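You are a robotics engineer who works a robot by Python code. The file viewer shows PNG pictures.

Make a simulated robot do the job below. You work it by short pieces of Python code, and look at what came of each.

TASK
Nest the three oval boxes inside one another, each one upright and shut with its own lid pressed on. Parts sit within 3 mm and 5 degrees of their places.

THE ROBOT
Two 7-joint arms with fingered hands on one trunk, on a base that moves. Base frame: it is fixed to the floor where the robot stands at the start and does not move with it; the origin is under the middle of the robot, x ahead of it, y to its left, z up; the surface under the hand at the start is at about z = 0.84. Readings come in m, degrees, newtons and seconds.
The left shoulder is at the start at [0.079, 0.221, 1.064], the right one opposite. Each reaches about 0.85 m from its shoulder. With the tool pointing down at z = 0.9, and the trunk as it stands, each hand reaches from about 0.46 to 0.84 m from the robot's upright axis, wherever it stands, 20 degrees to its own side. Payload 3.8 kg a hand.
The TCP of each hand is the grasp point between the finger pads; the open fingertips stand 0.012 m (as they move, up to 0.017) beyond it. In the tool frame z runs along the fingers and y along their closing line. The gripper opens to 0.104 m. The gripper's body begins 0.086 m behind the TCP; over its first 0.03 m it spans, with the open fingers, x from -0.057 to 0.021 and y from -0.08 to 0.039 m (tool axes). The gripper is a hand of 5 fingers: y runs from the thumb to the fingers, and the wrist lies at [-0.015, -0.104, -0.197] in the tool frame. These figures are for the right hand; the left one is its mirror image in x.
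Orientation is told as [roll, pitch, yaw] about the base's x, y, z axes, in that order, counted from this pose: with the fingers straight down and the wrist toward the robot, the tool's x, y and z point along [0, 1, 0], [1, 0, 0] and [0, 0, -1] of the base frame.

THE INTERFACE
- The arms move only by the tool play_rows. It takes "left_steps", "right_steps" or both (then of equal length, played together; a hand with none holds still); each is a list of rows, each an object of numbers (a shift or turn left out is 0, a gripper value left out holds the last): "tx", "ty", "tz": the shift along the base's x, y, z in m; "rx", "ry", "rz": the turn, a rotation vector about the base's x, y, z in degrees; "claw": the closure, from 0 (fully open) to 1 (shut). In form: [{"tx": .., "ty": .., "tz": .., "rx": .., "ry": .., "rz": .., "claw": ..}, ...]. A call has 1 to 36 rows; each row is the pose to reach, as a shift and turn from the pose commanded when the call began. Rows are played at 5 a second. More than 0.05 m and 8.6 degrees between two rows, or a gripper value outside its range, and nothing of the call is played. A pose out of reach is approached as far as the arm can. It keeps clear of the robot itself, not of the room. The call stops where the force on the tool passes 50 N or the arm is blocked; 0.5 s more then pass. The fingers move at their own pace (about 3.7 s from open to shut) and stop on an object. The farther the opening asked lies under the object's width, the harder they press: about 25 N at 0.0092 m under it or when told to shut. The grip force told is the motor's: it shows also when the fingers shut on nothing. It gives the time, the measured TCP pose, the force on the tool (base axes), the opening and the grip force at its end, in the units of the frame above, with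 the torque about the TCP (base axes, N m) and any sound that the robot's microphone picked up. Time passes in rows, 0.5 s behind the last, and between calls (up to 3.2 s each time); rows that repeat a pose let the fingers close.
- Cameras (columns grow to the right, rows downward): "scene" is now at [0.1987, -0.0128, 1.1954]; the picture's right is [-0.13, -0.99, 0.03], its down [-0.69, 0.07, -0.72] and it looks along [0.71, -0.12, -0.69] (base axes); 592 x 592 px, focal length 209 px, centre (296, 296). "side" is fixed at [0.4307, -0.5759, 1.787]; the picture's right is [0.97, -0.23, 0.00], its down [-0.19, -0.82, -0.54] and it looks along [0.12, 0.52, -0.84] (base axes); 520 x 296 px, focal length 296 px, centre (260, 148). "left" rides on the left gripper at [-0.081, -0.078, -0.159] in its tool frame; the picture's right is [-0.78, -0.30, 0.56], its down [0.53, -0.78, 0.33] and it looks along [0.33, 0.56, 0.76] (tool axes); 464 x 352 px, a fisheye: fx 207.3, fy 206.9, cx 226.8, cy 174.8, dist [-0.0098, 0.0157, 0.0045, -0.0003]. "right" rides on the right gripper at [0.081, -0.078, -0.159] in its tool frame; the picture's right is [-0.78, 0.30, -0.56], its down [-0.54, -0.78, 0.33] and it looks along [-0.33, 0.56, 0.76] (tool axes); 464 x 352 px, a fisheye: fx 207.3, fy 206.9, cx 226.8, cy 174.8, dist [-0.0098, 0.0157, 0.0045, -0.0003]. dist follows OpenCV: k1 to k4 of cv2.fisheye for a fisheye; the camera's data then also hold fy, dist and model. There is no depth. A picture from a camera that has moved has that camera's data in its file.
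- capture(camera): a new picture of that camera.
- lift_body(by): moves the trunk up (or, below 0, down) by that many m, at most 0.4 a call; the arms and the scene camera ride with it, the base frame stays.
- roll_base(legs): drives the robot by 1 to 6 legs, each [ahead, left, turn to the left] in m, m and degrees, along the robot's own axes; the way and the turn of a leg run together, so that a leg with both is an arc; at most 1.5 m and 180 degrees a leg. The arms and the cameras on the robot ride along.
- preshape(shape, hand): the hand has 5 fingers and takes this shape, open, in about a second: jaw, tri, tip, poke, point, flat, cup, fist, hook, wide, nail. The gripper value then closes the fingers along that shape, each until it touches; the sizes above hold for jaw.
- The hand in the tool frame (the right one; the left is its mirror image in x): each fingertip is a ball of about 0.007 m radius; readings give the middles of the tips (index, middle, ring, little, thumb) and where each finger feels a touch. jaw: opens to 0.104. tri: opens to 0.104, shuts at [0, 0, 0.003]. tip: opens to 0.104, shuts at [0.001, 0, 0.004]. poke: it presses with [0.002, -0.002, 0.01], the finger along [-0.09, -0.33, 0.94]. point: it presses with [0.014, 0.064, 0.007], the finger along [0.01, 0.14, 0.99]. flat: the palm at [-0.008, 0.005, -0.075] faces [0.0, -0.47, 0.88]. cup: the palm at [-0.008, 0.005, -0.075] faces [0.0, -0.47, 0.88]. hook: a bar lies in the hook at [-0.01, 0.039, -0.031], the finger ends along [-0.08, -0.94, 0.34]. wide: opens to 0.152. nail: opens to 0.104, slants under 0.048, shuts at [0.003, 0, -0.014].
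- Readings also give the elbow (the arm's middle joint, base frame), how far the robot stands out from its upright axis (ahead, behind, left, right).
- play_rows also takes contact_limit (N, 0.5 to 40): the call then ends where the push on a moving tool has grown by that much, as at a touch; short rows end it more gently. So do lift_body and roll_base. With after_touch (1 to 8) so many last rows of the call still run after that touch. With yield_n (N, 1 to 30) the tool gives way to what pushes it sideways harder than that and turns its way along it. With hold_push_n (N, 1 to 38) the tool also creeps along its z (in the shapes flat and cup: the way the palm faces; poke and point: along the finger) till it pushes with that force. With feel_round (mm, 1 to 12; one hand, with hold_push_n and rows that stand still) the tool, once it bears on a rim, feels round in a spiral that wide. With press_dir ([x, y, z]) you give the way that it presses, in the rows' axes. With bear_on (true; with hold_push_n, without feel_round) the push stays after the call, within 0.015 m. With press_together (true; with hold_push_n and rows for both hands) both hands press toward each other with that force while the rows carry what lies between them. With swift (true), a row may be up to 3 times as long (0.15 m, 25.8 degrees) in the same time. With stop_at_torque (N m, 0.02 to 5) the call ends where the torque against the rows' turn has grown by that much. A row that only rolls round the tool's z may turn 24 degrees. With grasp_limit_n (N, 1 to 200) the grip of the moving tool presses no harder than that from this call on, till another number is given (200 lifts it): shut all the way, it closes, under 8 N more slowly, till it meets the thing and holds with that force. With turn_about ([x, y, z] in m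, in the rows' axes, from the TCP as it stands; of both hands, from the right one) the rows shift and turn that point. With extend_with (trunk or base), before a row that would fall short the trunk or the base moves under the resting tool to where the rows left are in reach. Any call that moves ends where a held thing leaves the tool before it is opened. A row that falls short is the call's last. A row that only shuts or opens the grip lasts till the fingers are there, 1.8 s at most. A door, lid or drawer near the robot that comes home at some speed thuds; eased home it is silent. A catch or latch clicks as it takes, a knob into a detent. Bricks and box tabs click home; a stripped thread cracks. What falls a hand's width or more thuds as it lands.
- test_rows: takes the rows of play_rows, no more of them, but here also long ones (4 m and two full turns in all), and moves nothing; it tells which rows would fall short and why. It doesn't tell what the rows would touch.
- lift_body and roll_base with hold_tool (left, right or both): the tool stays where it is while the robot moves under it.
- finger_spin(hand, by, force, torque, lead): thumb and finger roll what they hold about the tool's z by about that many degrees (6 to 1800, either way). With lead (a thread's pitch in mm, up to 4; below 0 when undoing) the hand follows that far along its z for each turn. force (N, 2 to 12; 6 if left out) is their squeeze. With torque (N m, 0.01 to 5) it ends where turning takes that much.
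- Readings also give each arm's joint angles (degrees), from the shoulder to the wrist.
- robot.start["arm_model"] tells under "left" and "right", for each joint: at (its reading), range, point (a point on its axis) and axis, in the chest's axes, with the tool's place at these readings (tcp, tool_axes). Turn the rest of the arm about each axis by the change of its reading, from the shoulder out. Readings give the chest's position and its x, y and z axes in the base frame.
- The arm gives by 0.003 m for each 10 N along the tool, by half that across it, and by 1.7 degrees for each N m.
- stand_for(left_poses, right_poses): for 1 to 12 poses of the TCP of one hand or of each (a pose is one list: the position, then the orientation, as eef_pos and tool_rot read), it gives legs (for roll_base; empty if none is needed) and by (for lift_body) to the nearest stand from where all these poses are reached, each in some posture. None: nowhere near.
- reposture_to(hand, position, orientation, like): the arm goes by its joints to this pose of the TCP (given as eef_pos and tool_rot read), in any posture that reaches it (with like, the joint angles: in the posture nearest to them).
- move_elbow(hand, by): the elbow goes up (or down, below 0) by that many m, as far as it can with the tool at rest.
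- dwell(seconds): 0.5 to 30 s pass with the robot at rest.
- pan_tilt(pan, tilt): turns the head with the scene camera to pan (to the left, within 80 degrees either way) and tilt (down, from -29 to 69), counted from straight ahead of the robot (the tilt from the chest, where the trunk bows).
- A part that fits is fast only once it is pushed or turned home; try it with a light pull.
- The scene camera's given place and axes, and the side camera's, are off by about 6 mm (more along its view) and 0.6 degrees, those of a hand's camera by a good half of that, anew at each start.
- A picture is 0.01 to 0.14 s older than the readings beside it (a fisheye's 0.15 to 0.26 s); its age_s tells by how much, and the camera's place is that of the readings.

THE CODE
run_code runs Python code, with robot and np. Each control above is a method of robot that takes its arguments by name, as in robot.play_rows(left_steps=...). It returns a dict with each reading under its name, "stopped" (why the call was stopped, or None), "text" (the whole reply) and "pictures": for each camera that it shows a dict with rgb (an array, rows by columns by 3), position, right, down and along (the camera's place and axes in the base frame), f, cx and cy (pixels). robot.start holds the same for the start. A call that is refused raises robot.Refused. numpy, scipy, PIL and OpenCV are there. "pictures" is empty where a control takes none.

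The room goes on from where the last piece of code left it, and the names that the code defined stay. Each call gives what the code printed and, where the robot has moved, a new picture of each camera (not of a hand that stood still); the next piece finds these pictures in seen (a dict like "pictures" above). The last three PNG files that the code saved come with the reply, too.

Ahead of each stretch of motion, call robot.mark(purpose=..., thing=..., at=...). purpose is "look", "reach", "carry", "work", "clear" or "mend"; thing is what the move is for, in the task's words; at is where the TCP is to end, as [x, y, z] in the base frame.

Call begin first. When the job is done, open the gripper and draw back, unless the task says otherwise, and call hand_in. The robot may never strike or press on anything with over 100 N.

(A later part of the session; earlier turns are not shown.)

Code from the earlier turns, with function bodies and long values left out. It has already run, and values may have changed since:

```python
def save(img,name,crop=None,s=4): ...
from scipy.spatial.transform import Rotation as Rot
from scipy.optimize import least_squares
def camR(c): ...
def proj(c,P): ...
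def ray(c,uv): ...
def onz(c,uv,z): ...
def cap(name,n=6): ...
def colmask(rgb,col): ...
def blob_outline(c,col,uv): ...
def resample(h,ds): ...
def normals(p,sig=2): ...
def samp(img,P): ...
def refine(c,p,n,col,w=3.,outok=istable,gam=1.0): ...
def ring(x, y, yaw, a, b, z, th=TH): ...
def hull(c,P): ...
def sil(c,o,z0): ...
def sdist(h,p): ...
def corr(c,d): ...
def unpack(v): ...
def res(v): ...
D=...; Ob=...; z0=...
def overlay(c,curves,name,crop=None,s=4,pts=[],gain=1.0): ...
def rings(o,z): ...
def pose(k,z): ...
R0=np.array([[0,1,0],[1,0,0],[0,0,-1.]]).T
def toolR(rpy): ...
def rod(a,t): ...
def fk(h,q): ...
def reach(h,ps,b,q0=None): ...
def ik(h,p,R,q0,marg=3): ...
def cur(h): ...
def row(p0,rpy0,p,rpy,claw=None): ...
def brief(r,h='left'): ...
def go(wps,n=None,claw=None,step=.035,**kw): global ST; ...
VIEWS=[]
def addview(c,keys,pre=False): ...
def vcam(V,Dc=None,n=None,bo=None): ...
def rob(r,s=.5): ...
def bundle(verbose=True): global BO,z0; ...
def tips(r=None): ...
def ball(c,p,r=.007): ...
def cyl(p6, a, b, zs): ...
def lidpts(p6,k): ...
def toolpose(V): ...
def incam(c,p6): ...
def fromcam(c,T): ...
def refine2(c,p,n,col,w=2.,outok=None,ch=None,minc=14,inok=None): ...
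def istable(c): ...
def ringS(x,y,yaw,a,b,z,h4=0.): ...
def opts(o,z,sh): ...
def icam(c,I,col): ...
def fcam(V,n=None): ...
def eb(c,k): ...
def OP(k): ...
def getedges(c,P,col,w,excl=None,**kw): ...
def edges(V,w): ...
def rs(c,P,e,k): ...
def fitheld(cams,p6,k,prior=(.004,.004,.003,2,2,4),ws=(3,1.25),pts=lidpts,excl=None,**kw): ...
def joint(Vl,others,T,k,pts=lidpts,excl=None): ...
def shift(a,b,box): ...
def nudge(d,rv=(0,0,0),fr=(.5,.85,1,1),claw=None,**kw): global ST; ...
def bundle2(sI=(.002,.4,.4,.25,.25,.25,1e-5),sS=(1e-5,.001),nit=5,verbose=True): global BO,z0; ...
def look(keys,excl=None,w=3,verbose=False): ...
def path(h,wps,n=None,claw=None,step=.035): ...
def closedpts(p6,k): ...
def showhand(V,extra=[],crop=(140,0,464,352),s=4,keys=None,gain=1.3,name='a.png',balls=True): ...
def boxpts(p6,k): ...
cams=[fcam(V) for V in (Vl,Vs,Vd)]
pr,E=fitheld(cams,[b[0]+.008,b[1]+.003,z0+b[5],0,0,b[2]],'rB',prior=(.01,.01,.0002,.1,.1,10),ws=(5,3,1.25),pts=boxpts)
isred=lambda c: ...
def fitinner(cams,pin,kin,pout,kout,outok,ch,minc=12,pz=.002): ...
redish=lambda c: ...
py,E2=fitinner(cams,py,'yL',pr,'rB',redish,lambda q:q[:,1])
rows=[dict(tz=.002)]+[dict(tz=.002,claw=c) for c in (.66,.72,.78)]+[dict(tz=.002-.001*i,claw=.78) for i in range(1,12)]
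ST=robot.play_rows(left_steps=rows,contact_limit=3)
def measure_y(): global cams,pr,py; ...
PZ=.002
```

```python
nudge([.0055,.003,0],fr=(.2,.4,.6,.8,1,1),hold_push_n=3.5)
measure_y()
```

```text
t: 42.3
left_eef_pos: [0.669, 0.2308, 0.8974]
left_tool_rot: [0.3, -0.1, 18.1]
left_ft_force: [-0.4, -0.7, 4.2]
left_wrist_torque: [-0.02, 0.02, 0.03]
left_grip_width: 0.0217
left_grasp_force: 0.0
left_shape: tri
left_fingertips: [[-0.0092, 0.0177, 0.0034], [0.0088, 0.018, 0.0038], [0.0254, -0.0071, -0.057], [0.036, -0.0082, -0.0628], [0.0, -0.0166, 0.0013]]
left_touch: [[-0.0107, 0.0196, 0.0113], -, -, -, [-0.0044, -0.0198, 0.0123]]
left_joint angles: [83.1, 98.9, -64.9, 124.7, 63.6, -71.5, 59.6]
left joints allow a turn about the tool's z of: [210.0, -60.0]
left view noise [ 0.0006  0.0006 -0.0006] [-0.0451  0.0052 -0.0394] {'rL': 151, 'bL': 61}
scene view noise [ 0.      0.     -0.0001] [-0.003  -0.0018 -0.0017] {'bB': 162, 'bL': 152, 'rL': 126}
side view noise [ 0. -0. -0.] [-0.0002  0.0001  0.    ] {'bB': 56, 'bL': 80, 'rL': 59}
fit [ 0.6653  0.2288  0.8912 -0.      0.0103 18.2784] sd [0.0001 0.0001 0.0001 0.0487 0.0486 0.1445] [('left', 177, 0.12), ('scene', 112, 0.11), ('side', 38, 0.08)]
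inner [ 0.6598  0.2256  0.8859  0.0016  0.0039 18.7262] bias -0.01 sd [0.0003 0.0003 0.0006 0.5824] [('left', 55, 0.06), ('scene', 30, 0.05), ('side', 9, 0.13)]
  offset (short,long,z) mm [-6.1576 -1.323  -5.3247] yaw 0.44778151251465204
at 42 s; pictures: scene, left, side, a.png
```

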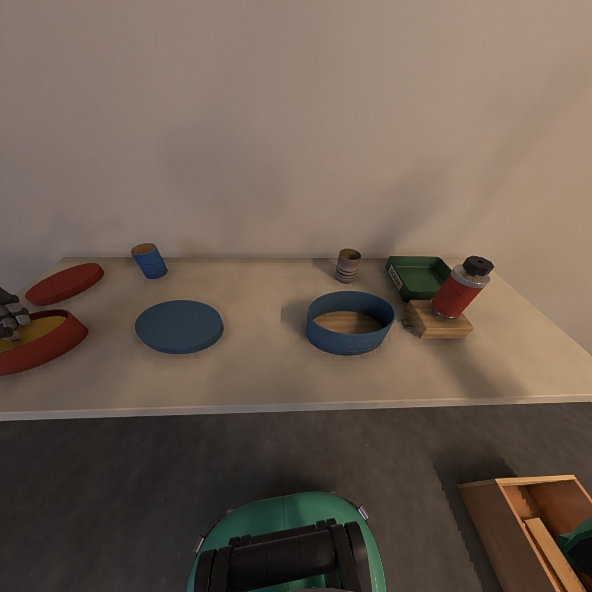

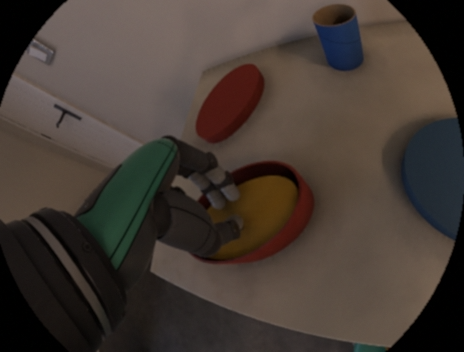

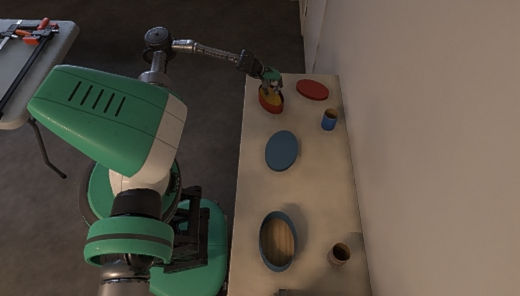

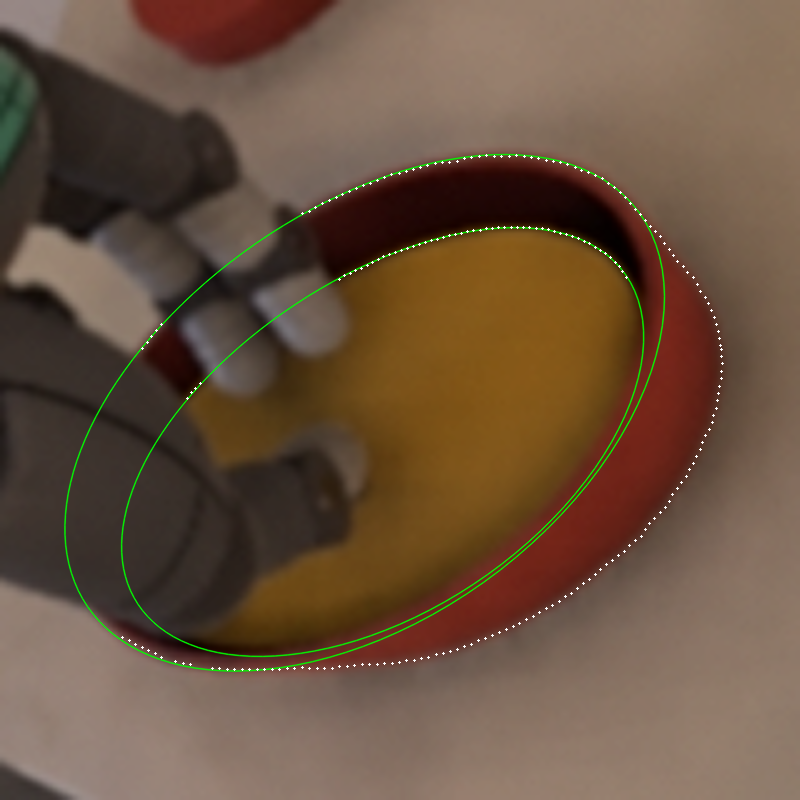

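```python
p0,r0=cur('left'); tg=np.array([.6988,.2388])
rows=[dict(tz=.006),dict(tz=.012,claw=.74)]
N=11
for i in range(1,N+1):
    f=i/N; g=np.clip((f-.35)/.65,0,1); xy=p0[:2]+(tg-p0[:2])*f
    rows.append(row(p0,r0,[xy[0],xy[1],p0[2]+.013-.021*g],[0,20*g,18.2],claw=.74-.54*f))
t=robot.test_rows(left_steps=rows); print(t['text'].split('\n')[0])
ST=robot.play_rows(left_steps=rows); brief(ST)
ST=robot.play_rows(left_steps=[dict(tz=-.001*i) for i in range(1,14)],contact_limit=2.5); brief(ST)
print(tips()); measure_y()
```

```text
every row is in reach
t: 45.4
left_eef_pos: [0.6991, 0.2391, 0.8882]
left_tool_rot: [-0.1, 19.9, 18.2]
left_ft_force: [1.0, 0.4, -0.4]
left_wrist_torque: [-0.01, -0.02, 0.03]
left_grip_width: 0.0849
left_grasp_force: 0.0
left_shape: tri
left_fingertips: [[-0.0093, 0.0475, 0.0041], [0.0086, 0.0478, 0.0034], [0.0251, -0.0069, -0.0551], [0.0369, -0.0079, -0.0616], [0.0001, -0.0498, 0.0025]]
left_joint angles: [84.4, 81.9, -61.1, 99.4, 76.9, -87.6, 44.4]
left joints allow a turn about the tool's z of: [110.0, -100.0]
t: 48.4
left_eef_pos: [0.6988, 0.2392, 0.8774]
left_tool_rot: [-0.2, 20.1, 18.3]
left_ft_force: [-0.2, -0.1, 1.7]
left_wrist_torque: [-0.01, 0.07, 0.02]
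left_grip_width: 0.0833
left_grasp_force: 0.0
left_shape: tri
left_fingertips: [[-0.0093, 0.0475, 0.0041], [0.0086, 0.0478, 0.0034], [0.0251, -0.0069, -0.0551], [0.0369, -0.0079, -0.0616], [0.0001, -0.0498, 0.0025]]
left_touch: [-, -, -, -, [0.0007, -0.0479, 0.0085]]
left_joint angles: [83.2, 82.2, -61.6, 99.6, 76.8, -86.1, 44.7]
left joints allow a turn about the tool's z of: [110.0, -100.0]
stopped in row 13 (left hand): the force on the tool changed by as much as was asked; the commanded pose now lies on the row's line, as far along as the tool got
STOPPED stopped in row 13 (left hand): the force on the tool changed by as much as was asked; the commanded pose now lies on the row's line, as far along as the tool got
[[0.7427 0.2439 0.8573]
 [0.7376 0.2611 0.8578]
 [0.7027 0.2671 0.9314]
 [0.7002 0.2787 0.9378]
 [0.6536 0.2243 0.8922]]
left view noise [ 0.0007  0.0005 -0.001 ] [-0.053  -0.0138 -0.1178] {'rL': 181, 'bL': 36}
scene view noise [-0.  0. -0.] [-0.0027  0.0049 -0.0062] {'bB': 163, 'bL': 152, 'rL': 102}
side view noise [ 0. -0. -0.] [-0.0002  0.0001  0.    ] {'bB': 55, 'bL': 80, 'rL': 59}
fit [ 0.6667  0.2289  0.8911 -0.0164  0.0085 17.73  ] sd [0.0001 0.0001 0.0001 0.0482 0.0491 0.1456] [('left', 202, 0.15), ('scene', 107, 0.13), ('side', 46, 0.09)]
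inner [ 0.6612  0.2254  0.8863 -0.0649 -0.0277 17.8719] bias -0.29 sd [0.0001 0.0002 0.0004 0.265 ] [('left', 108, 0.07), ('scene', 39, 0.08), ('side', 15, 0.29)]
  offset (short,long,z) mm [-6.2642 -1.7211 -4.8478] yaw 0.14190579020871041
at 48 s; pictures: scene, left, side, a.png
```

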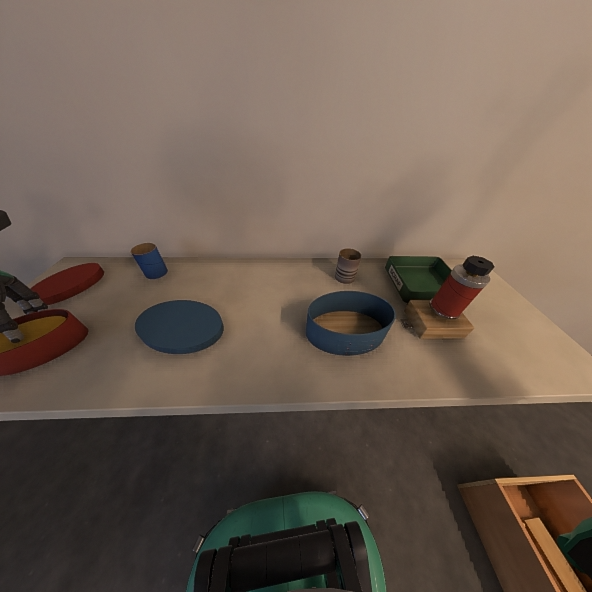

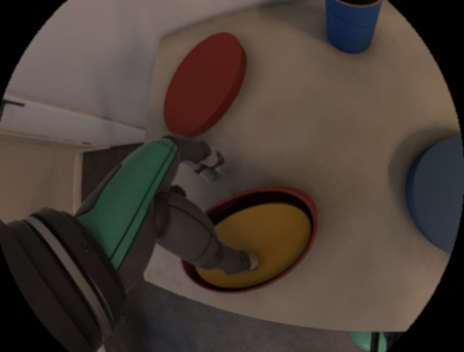

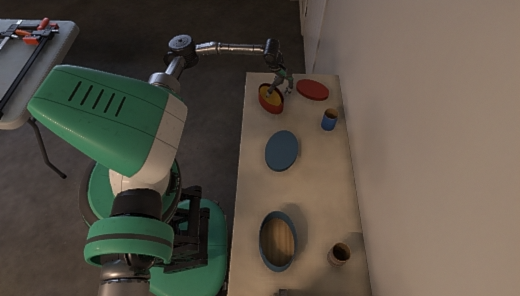

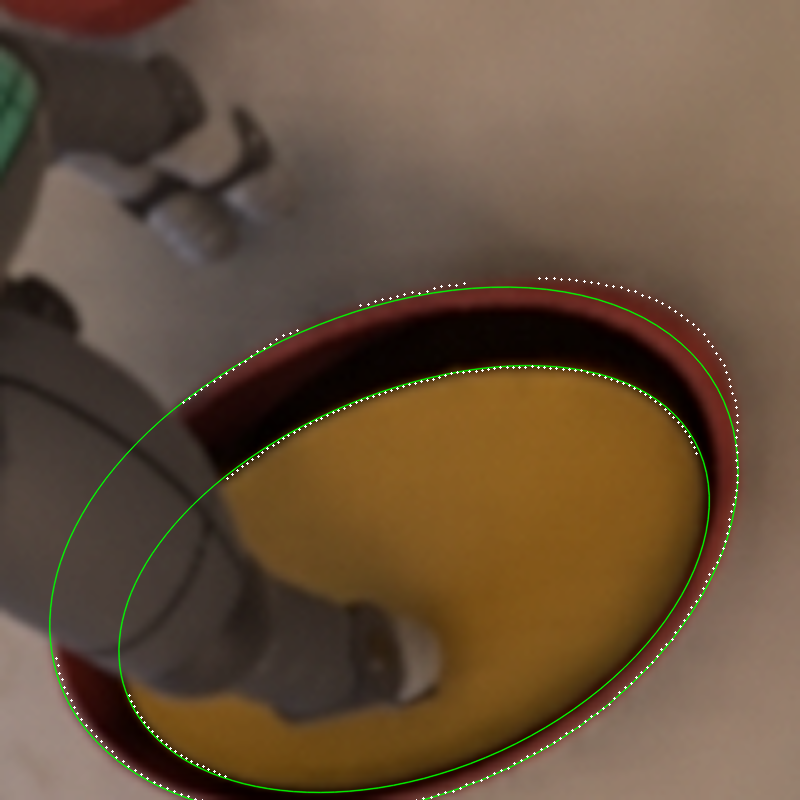

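```python
nudge([.0056,.0035,0],fr=(.1,.3,.55,.8,1,1),hold_push_n=3)
def measure_y():
    global pr,py,cams
    Vs_=look({'left':['rL','bL'],'scene':['bB','bL','rL'],'side':['bB','bL','rL']}); cams=[fcam(V) for V in Vs_]
    del VIEWS[-3:]
    pr,E=fitheld(cams,np.r_[pr[:2],z0+Ob['rB'][5],0,0,pr[5]],'rB',prior=(.01,.01,.0001,.05,.05,10),ws=(7,3,1.25),pts=boxpts)
    for i in range(2): py,E2=fitinner(cams,np.r_[py[:2],.886,0,0,py[5]],'yL',pr,'rB',redish,lambda q:q[:,1],pz=.0005)
    overlay(cams[0],cyl(pr,*Ob['rB'][3:5],[0])+cyl(py,*Ob['yL'][3:5],[0]),'a.png',(170,150,340,310),5,pts=[E[0],E2[0]],gain=1.5)
py[:2]+=[.003,.002]; measure_y()
```

```text
t: 50.1
left_eef_pos: [0.7033, 0.2427, 0.8783]
left_tool_rot: [-0.2, 20.2, 18.4]
left_ft_force: [-1.4, -1.1, 4.0]
left_wrist_torque: [-0.06, 0.14, 0.04]
left_grip_width: 0.0832
left_grasp_force: 0.1
left_shape: tri
left_fingertips: [[-0.0093, 0.0475, 0.0041], [0.0086, 0.0478, 0.0034], [0.0251, -0.0069, -0.0551], [0.0369, -0.0079, -0.0616], [-0.0006, -0.0515, 0.003]]
left_touch: [-, -, -, -, [-0.0002, -0.0488, 0.0087]]
left_joint angles: [83.1, 81.5, -61.5, 98.0, 76.6, -86.0, 43.8]
left joints allow a turn about the tool's z of: [110.0, -100.0]
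left view noise [-0.0002 -0.0004 -0.0001] [-0.0117  0.1643 -0.059 ] {'rL': 178, 'bL': 31}
scene view noise [ 0. -0. -0.] [-0.0027  0.0051  0.003 ] {'bB': 162, 'bL': 152, 'rL': 102}
side view noise [ 0. -0. -0.] [-0.0002  0.0001  0.    ] {'bB': 57, 'bL': 80, 'rL': 57}
fit [ 0.6661  0.2297  0.8909 -0.0169 -0.0002 17.6684] sd [0.0001 0.0001 0.0001 0.0482 0.0494 0.1486] [('left', 185, 0.16), ('scene', 108, 0.13), ('side', 46, 0.11)]
inner [ 0.6608  0.2263  0.886  -0.0664 -0.0292 17.966 ] bias -0.36 sd [0.0001 0.0001 0.0003 0.2568] [('left', 113, 0.07), ('scene', 39, 0.09), ('side', 15, 0.31)]
  offset (short,long,z) mm [-6.1659 -1.67   -4.9689] yaw 0.2976253868021388
inner [ 0.6607  0.2262  0.8859 -0.0678 -0.0281 17.9414] bias -0.33 sd [0.0001 0.0001 0.0003 0.2593] [('left', 113, 0.07), ('scene', 40, 0.1), ('side', 17, 0.31)]
  offset (short,long,z) mm [-6.1859 -1.6754 -5.0094] yaw 0.27300656688682423
at 50 s; pictures: scene, left, side, a.png
```

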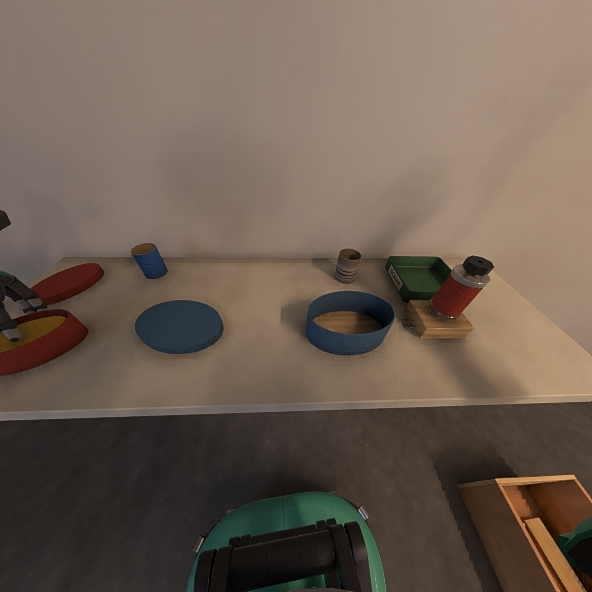

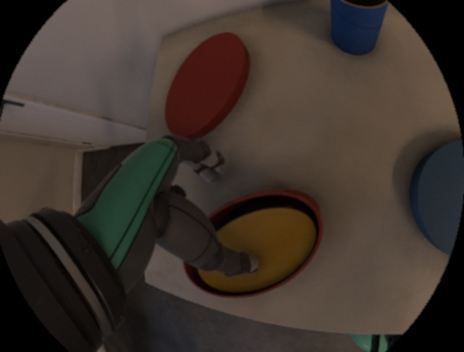

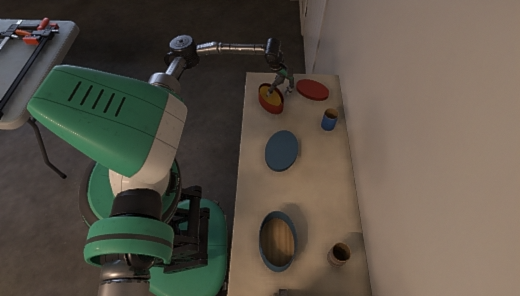

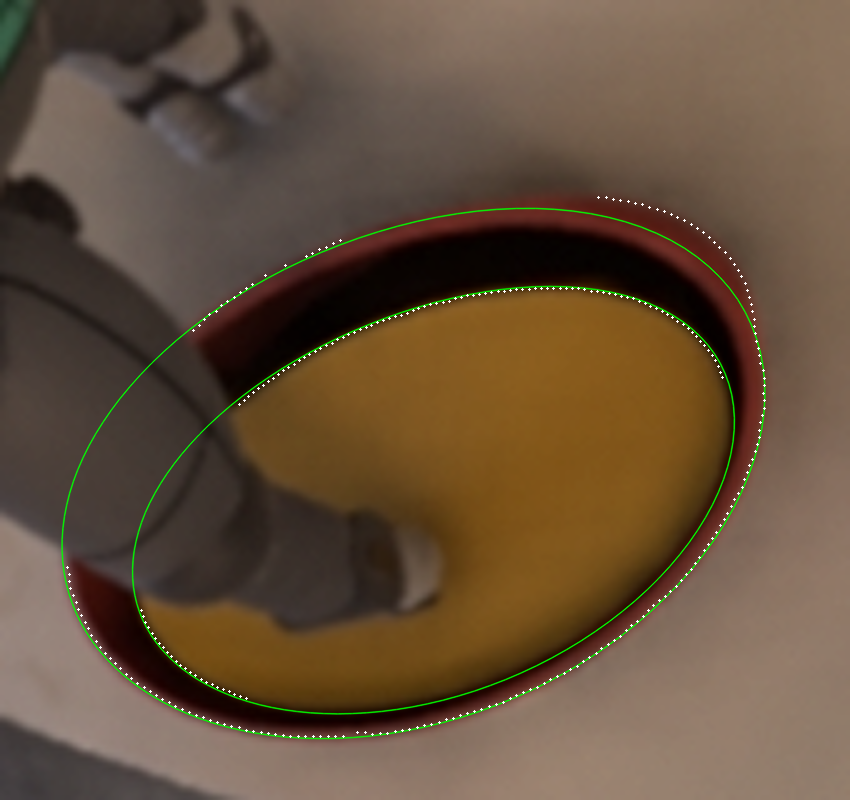

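```python
print('thumb before',tips()[4])
nudge([.0038,.0016,-.0004],fr=(.25,.5,.75,1,1,1))
print('thumb after',tips()[4]); measure_y()
```

```text
thumb before [0.6566 0.2265 0.8933]
t: 51.5
left_eef_pos: [0.7053, 0.2448, 0.8766]
left_tool_rot: [-0.1, 20.2, 18.3]
left_ft_force: [-1.4, -1.4, 5.3]
left_mean force: [-2.32, -1.33, 5.25]
left_wrist_torque: [-0.08, 0.22, 0.0]
left_grip_width: 0.081
left_grasp_force: 0.1
left_shape: tri
left_fingertips: [[-0.0093, 0.0475, 0.0041], [0.0086, 0.0478, 0.0034], [0.0251, -0.0069, -0.0551], [0.0369, -0.0079, -0.0616], [0.0003, -0.0504, 0.002]]
left_touch: [-, -, -, -, [0.0003, -0.0475, 0.008]]
left_joint angles: [83.2, 80.9, -61.4, 96.9, 76.4, -86.1, 43.1]
left joints allow a turn about the tool's z of: [110.0, -100.0]
thumb after [0.6596 0.23   0.8921]
left view noise [ 0.0002  0.0004 -0.0003] [-0.0412  0.013  -0.0798] {'rL': 175, 'bL': 29}
scene view noise [ 0.  0. -0.] [-0.0069  0.0001  0.0005] {'bB': 164, 'bL': 152, 'rL': 101}
side view noise [ 0. -0. -0.] [-0.0001  0.0001 -0.    ] {'bB': 57, 'bL': 80, 'rL': 54}
fit [ 0.6666  0.2289  0.8911 -0.0213  0.0041 17.4927] sd [0.0001 0.0001 0.0001 0.0482 0.0492 0.1508] [('left', 196, 0.17), ('scene', 113, 0.16), ('side', 44, 0.07)]
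inner [ 0.6632  0.2264  0.8865 -0.0478 -0.0611 18.0982] bias -0.65 sd [0.0001 0.0001 0.0003 0.1772] [('left', 150, 0.09), ('scene', 40, 0.15), ('side', 10, 0.42)]
  offset (short,long,z) mm [-4.0213 -1.4463 -4.5965] yaw 0.6055210234513773
inner [ 0.6632  0.2264  0.8865 -0.0475 -0.0618 18.0968] bias -0.65 sd [0.0001 0.0001 0.0003 0.1781] [('left', 151, 0.09), ('scene', 40, 0.15), ('side', 11, 0.44)]
  offset (short,long,z) mm [-4.0201 -1.4449 -4.599 ] yaw 0.604106265873579
at 51 s; pictures: scene, left, side, a.png
```

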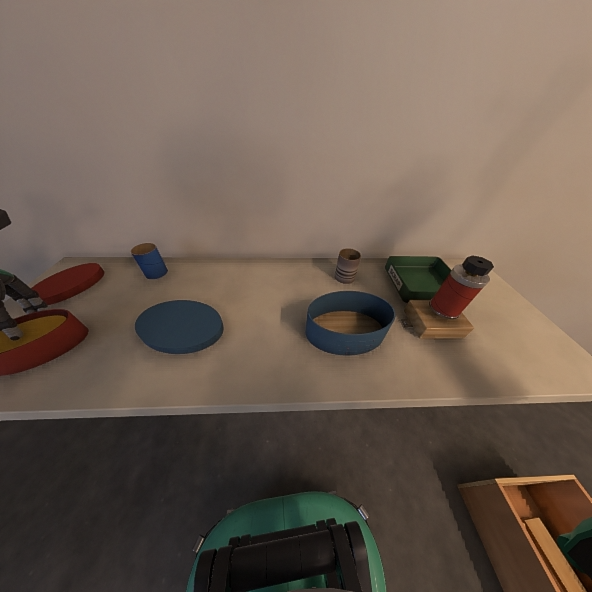

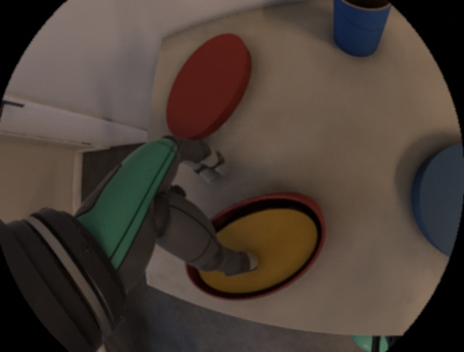

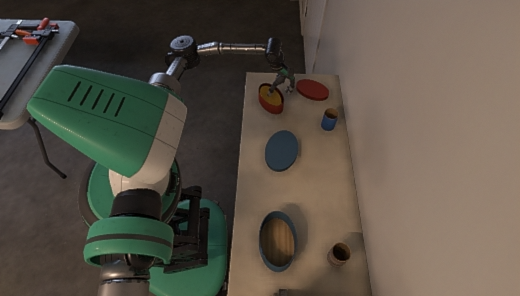

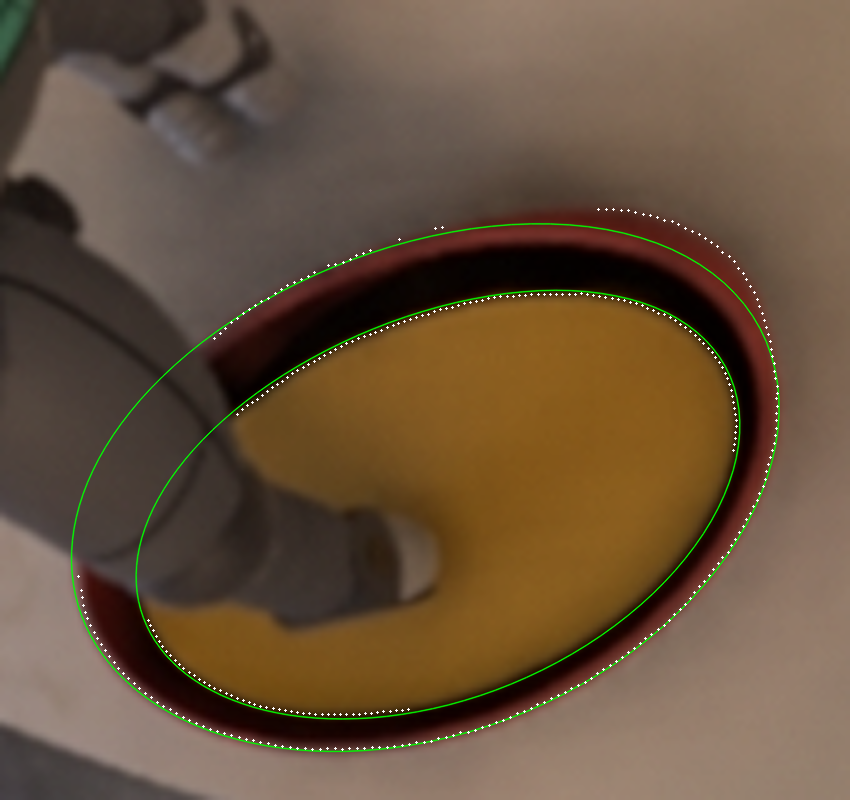

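```python
nudge([.0038,.003,0],fr=(.25,.5,.75,1,1))
py[:2]+=[.003,.002]; measure_y()
```

```text
t: 52.8
left_eef_pos: [0.7097, 0.2478, 0.8775]
left_tool_rot: [-0.1, 20.2, 18.4]
left_ft_force: [-1.7, -1.2, 5.1]
left_wrist_torque: [-0.07, 0.21, 0.03]
left_grip_width: 0.0844
left_grasp_force: 0.1
left_shape: tri
left_fingertips: [[-0.0093, 0.0475, 0.0041], [0.0086, 0.0478, 0.0034], [0.0251, -0.0069, -0.0551], [0.0369, -0.0079, -0.0616], [-0.0006, -0.0502, 0.0026]]
left_touch: [-, -, -, -, [-0.001, -0.0484, 0.0087]]
left_joint angles: [83.4, 80.4, -61.3, 95.7, 76.3, -86.3, 42.3]
left joints allow a turn about the tool's z of: [110.0, -100.0]
left view noise [ 0.0006 -0.0001 -0.0003] [-0.0039  0.0544 -0.1357] {'rL': 175, 'bL': 29}
scene view noise [-0. -0. -0.] [-0.0042 -0.0007  0.0042] {'bB': 164, 'bL': 152, 'rL': 101}
side view noise [ 0. -0. -0.] [-0.0001  0.0001  0.    ] {'bB': 53, 'bL': 80, 'rL': 55}
fit [ 0.6662  0.2294  0.8911 -0.0133  0.0047 17.8596] sd [0.0001 0.0001 0.0001 0.0482 0.0492 0.1507] [('left', 209, 0.16), ('scene', 113, 0.18), ('side', 35, 0.08)]
inner [ 0.6647  0.2278  0.8867 -0.0279 -0.0625 18.802 ] bias -0.74 sd [0.0001 0.0001 0.0003 0.1328] [('left', 225, 0.07), ('scene', 40, 0.15)]
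  offset (short,long,z) mm [-1.8638 -1.0504 -4.3714] yaw 0.9423227777749581
inner [ 0.6647  0.2278  0.8867 -0.028  -0.0626 18.8025] bias -0.74 sd [0.0001 0.0001 0.0003 0.1327] [('left', 225, 0.07), ('scene', 40, 0.15)]
  offset (short,long,z) mm [-1.8638 -1.0505 -4.3718] yaw 0.9429087325652894
at 53 s; pictures: scene, left, side, a.png
```

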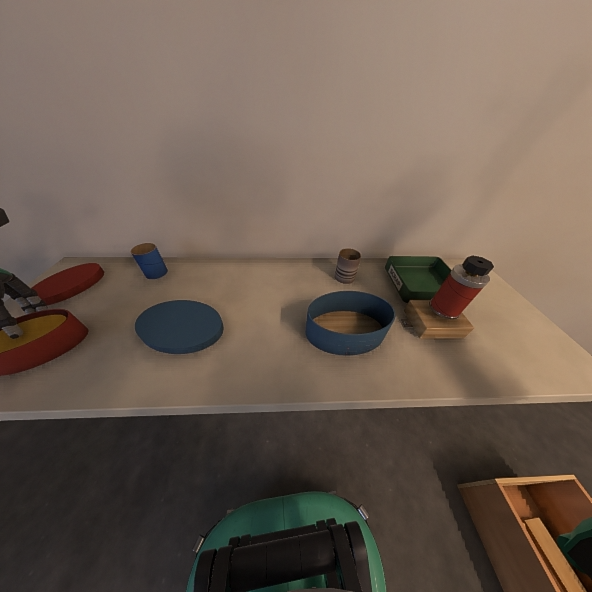

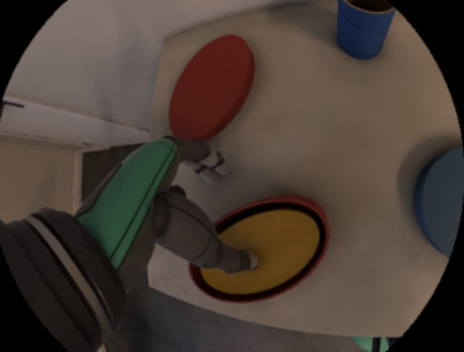

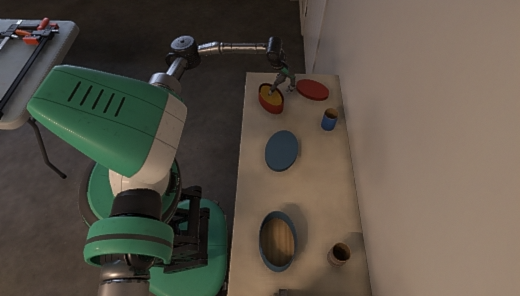

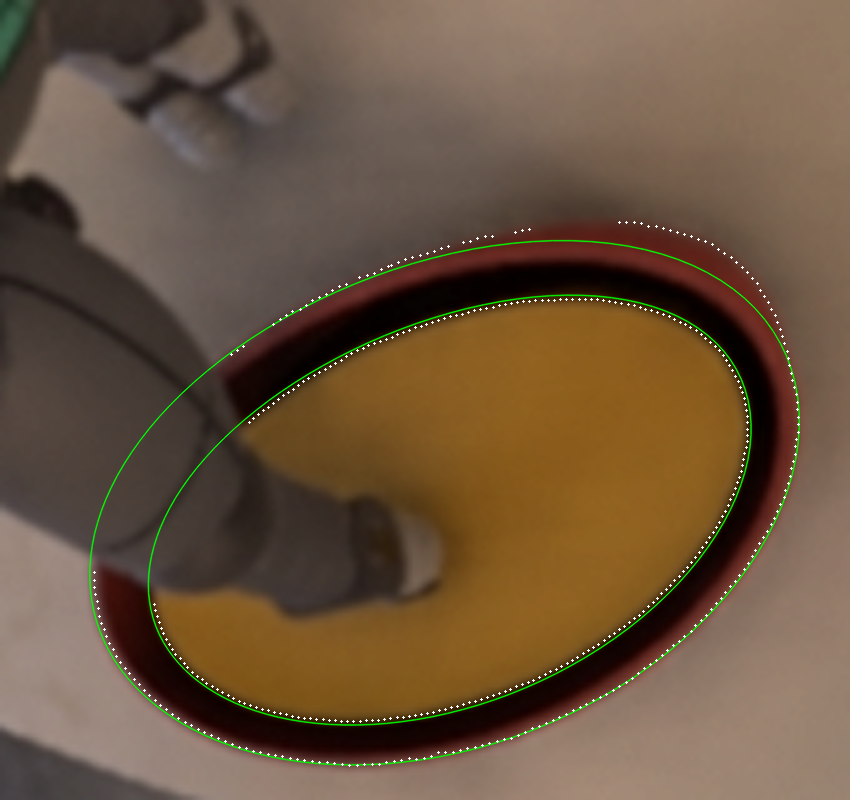

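```python
nudge([.0028,.0028,0],fr=(.3,.65,1,1))
py[:2]+=[.0015,.0015]; measure_y()
```

```text
t: 54.0
left_eef_pos: [0.712, 0.2497, 0.8781]
left_tool_rot: [-0.1, 20.2, 18.4]
left_ft_force: [-0.8, -1.6, 4.7]
left_wrist_torque: [-0.06, 0.19, 0.03]
left_grip_width: 0.0819
left_grasp_force: 0.0
left_shape: tri
left_fingertips: [[-0.0093, 0.0475, 0.0041], [0.0086, 0.0478, 0.0034], [0.0251, -0.0069, -0.0551], [0.0369, -0.0079, -0.0616], [-0.0002, -0.0492, 0.0028]]
left_touch: [-, -, -, -, [-0.0007, -0.0475, 0.0082]]
left_joint angles: [83.4, 80.1, -61.2, 94.8, 76.2, -86.2, 41.8]
left joints allow a turn about the tool's z of: [110.0, -110.0]
left view noise [-0.0005  0.0006 -0.0003] [-0.1338  0.0065 -0.0321] {'rL': 179, 'bL': 25}
scene view noise [-0.  0. -0.] [-0.0099  0.0004  0.0019] {'bB': 162, 'bL': 152, 'rL': 102}
side view noise [ 0. -0. -0.] [-0.0002  0.0001 -0.    ] {'bB': 57, 'bL': 80, 'rL': 53}
fit [ 0.6675  0.2294  0.8909 -0.0087  0.0068 17.8151] sd [0.0001 0.0001 0.0001 0.048  0.0494 0.1494] [('left', 186, 0.12), ('scene', 116, 0.17), ('side', 31, 0.11)]
inner [ 0.6681  0.2291  0.8864  0.0262 -0.0385 18.7131] bias -0.58 sd [0.0001 0.0001 0.0003 0.1318] [('left', 224, 0.06), ('scene', 41, 0.07)]
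  offset (short,long,z) mm [ 0.4664 -0.4364 -4.5615] yaw 0.8979527799816616
inner [ 0.6681  0.2291  0.8864  0.0262 -0.0385 18.7131] bias -0.58 sd [0.0001 0.0001 0.0003 0.1318] [('left', 224, 0.06), ('scene', 41, 0.07)]
  offset (short,long,z) mm [ 0.4666 -0.4366 -4.5611] yaw 0.8979215954857125
at 54 s; pictures: scene, side, a.png
```

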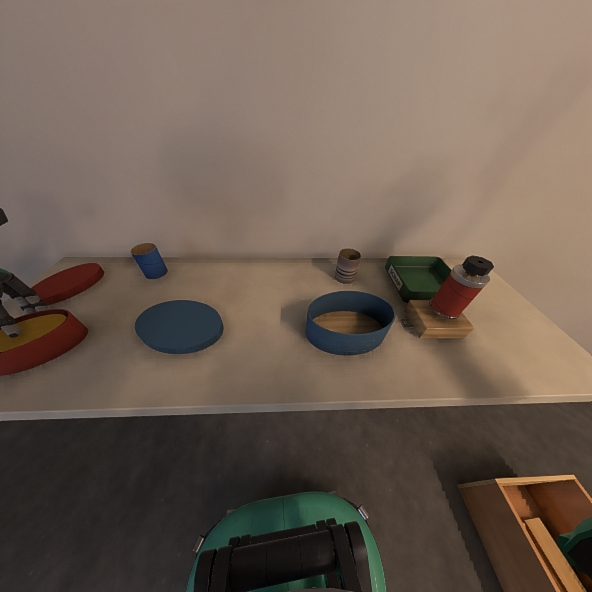

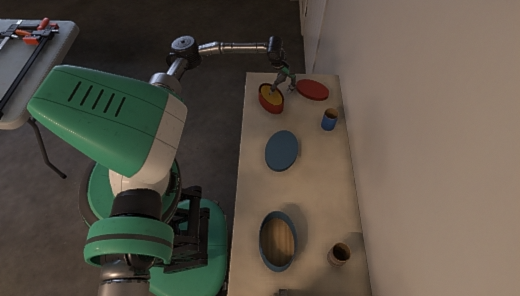

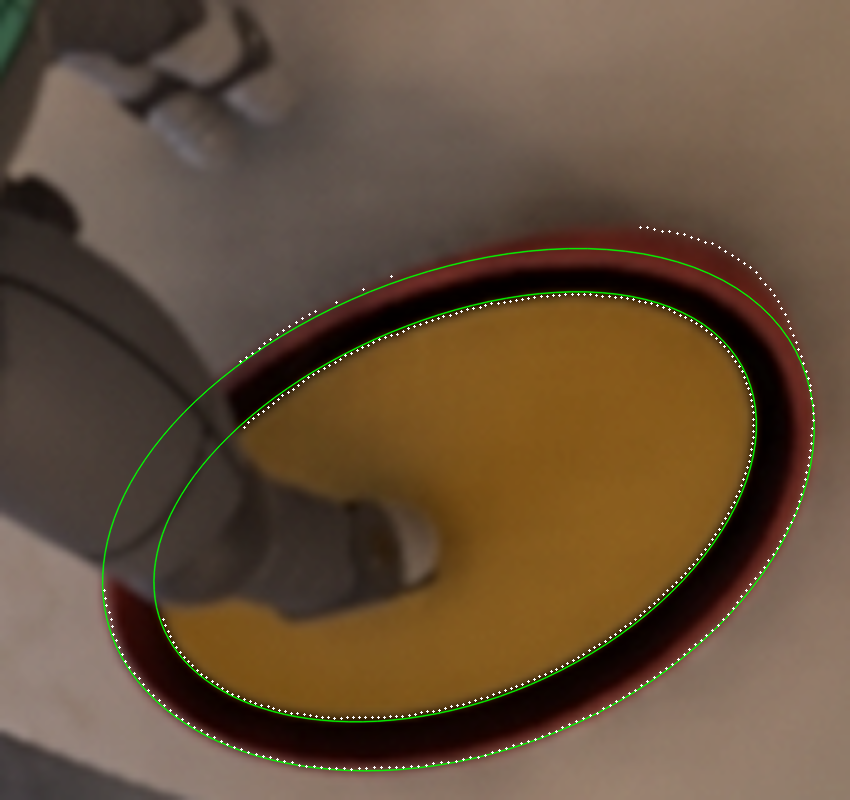

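```python
o=Ob['rL']; robot.mark(purpose='reach',thing='lid of the middle red box',at=[float(o[0]),float(o[1]),.857])
p0,r0=cur('left')
rows=path('left',[[p0[0]-.002,p0[1]-.001,.895,0,19.5,18.4],[.76,.25,.93,0,10,28],[o[0]-.008,o[1],.905,0,1,o[2]-1],[o[0],o[1]+.001,.878,0,0,o[2]]],step=.03)
rows=[dict(tx=-.001,ty=-.0006,tz=.003)]+rows
for i,r in enumerate(rows):
    if i>=3: r['claw']=0.
print(robot.test_rows(left_steps=rows)['text'].split('\n')[0])
ST=robot.play_rows(left_steps=rows); brief(ST)
Vl,Vs,Vd=look({'left':['rL','bL'],'scene':['bB','bL'],'side':['bB','bL']}); cams=[fcam(V) for V in (Vl,Vs,Vd)]
def toolpose(V):
    c=vcam(V); c0=corr(V['c'],D['left']); dR=camR(c)@camR(c0).T
    return c['position']+dR@(np.array(V['p'])-c0['position']),dR@toolR(V['r'])
tp,tR=toolpose(Vl); o=Ob['rL']; print('tool',tp,Rot.from_matrix(tR@R0.T).as_euler('xyz',degrees=True),'lid',o,'in tool',(np.r_[o[:2],z0+o[5]]-tp)@tR)
pr,E=fitheld(cams,np.r_[pr[:2],z0+Ob['rB'][5],0,0,pr[5]],'rB',prior=(.01,.01,.0001,.05,.05,10),ws=(3,1.25),pts=boxpts)
py,E2=fitinner(cams,np.r_[py[:2],.886,0,0,py[5]],'yL',pr,'rB',redish,lambda q:q[:,1],pz=.0005)
showhand(Vl,cyl(pr,*Ob['rB'][3:5],[0]),crop=(130,110,350,352),s=5)
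```

```text
every row is in reach
t: 56.8
left_eef_pos: [0.8593, 0.2518, 0.8745]
left_tool_rot: [0.0, -0.1, 46.5]
left_ft_force: [-0.2, 0.0, 0.7]
left_wrist_torque: [0.0, 0.01, 0.0]
left_grip_width: 0.1037
left_grasp_force: 0.1
left_shape: tri
left_fingertips: [[-0.0091, 0.058, 0.0029], [0.0088, 0.0593, 0.0036], [0.0251, -0.0069, -0.0551], [0.0369, -0.0079, -0.0616], [0.0004, -0.059, 0.0014]]
left_joint angles: [88.7, 56.0, -64.8, 71.6, 43.4, -85.2, 68.1]
left joints allow a turn about the tool's z of: [100.0, -50.0]
left view noise [-0.0003 -0.      0.001 ] [ 0.0371 -0.1504  0.0624] {'rL': 162, 'bL': 0}
scene view noise [ 0. -0. -0.] [ 0.0003 -0.0011 -0.0046] {'bB': 165, 'bL': 152}
side view noise [ 0. -0. -0.] [-0.0001  0.     -0.    ] {'bB': 58, 'bL': 80}
tool [0.8589 0.2522 0.8758] [ 0.1408 -0.1879 46.481 ] lid [ 0.8567  0.2518 46.6476  0.0741  0.0466  0.02  ] in tool [ 0.0013 -0.0019  0.0162]
fit [ 0.6668  0.2307  0.891  -0.0033 -0.0004 17.5952] sd [0.0002 0.0002 0.0001 0.0498 0.0495 0.3498] [('left', 29, 0.32), ('scene', 129, 0.12), ('side', 31, 0.1)]
inner [ 0.668   0.2284  0.886  -0.0089 -0.0029 16.1712] bias -0.23 sd [0.0006 0.0008 0.0004 1.2671] [('left', 8, 0.08), ('scene', 51, 0.06)]
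  offset (short,long,z) mm [ 0.4689 -2.5197 -5.0329] yaw -1.4240017474770994
at 57 s; pictures: scene, left, side, a.png
```

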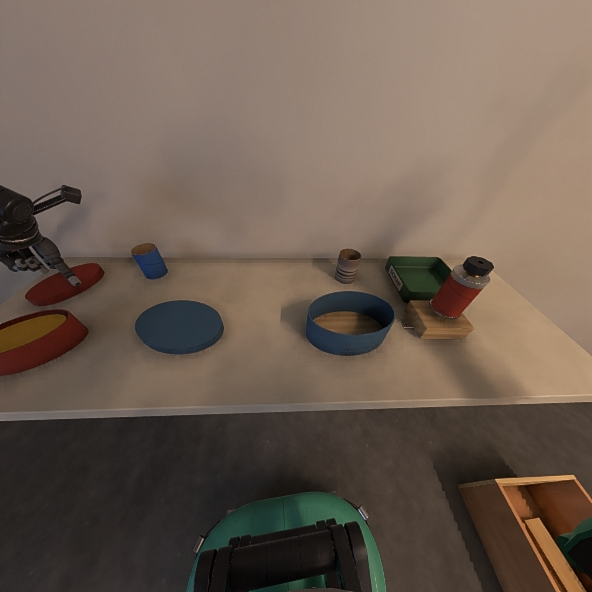

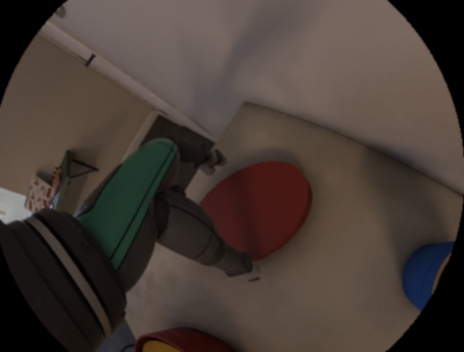

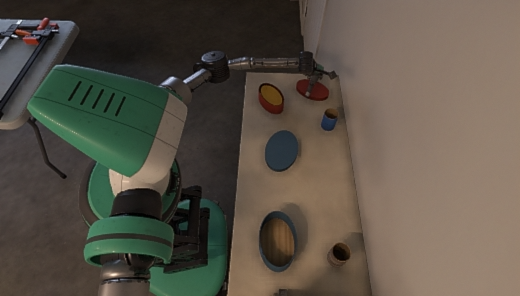

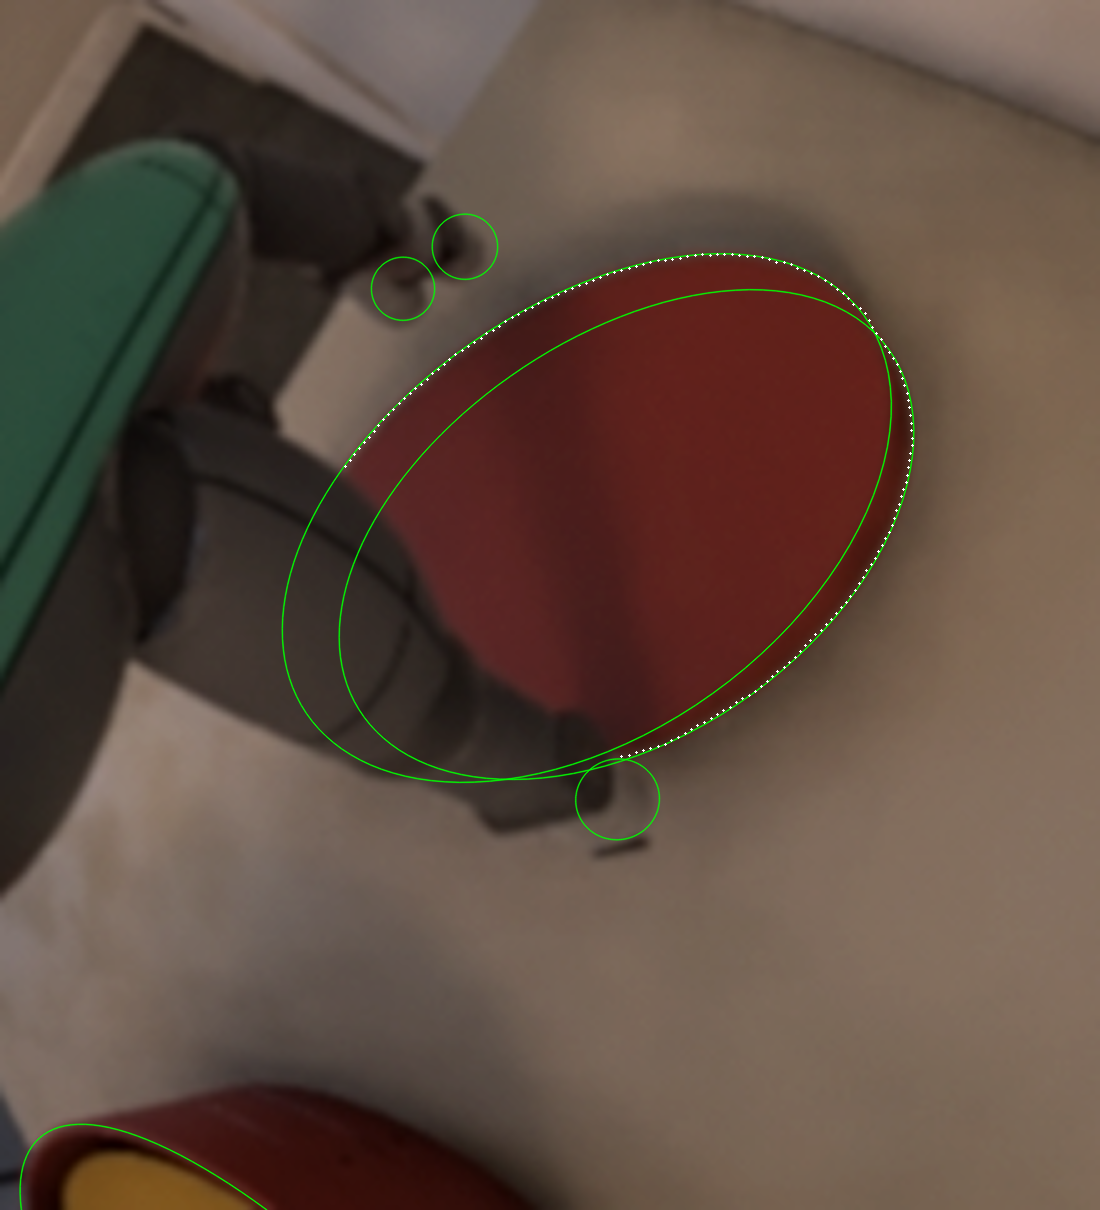

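```python
a=dict(tx=-.0018,ty=-.0004,tz=-.018)
ST=robot.play_rows(left_steps=[dict(tx=-.0018,ty=-.0004,tz=-.006),dict(a,tz=-.014),a,dict(a,claw=.03),dict(a,claw=1.)],grasp_limit_n=18); brief(ST)
Vg=look({'left':[],'scene':['bB','bL'],'side':['bB','bL']})
o=Ob['rL']; p6=[o[0],o[1],z0+o[5],0,0,o[2]]
plg,E=fitheld([fcam(Vg[0])],p6,'rL',prior=(.004,.004,.001,.6,.6,4)); Tg=incam(fcam(Vg[0]),plg)
_=fitheld([fcam(V) for V in Vg[1:]],p6,'rL',prior=(.004,.004,.001,.6,.6,4))
tp,tR=toolpose(Vg[0]); print('in tool',(plg[:3]-tp)@tR)
overlay(fcam(Vg[0]),cyl(plg,*o[3:5],[0,-o[5]]),'a.png',(160,120,340,290),5,pts=[E[0]],gain=1.4)
```

```text
t: 59.4
left_eef_pos: [0.856, 0.2521, 0.857]
left_tool_rot: [0.0, 0.0, 46.5]
left_ft_force: [0.1, 0.2, 0.3]
left_mean force: [-0.01, -0.11, -0.06]
left_wrist_torque: [-0.01, 0.01, 0.02]
left_grip_width: 0.0917
left_grasp_force: 18.1
left_shape: tri
left_fingertips: [[-0.0086, 0.0515, 0.0038], [0.0083, 0.0512, 0.0043], [0.0247, -0.0073, -0.0605], [0.0367, -0.0069, -0.0663], [0.0002, -0.0521, 0.0043]]
left_touch: [[-0.0098, 0.0464, -0.0024], [0.0076, 0.0478, 0.0037], -, -, [-0.0018, -0.0462, -0.003]]
left_joint angles: [86.5, 56.6, -64.9, 72.5, 43.1, -83.6, 69.5]
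left joints allow a turn about the tool's z of: [100.0, -50.0]
left view noise [0. 0. 0.] [0. 0. 0.] {}
scene view noise [ 0. -0. -0.] [-0.0039  0.0056 -0.0019] {'bB': 165, 'bL': 152}
side view noise [ 0. -0. -0.] [-0.0001  0.0001 -0.    ] {'bB': 56, 'bL': 80}
fit [ 0.8569  0.2506  0.8622  0.1133 -0.6861 47.09  ] sd [0.0002 0.0002 0.0005 0.3943 0.5335 0.422 ] [('left', 138, 0.07)]
fit [ 0.8568  0.2515  0.8597  0.114  -0.2381 46.9835] sd [0.0006 0.0006 0.0005 0.3727 0.2496 1.0098] [('scene', 106, 0.05), ('side', 43, 0.08)]
in tool [-0.0017 -0.0005 -0.0052]
at 59 s; pictures: scene, left, side, a.png
```

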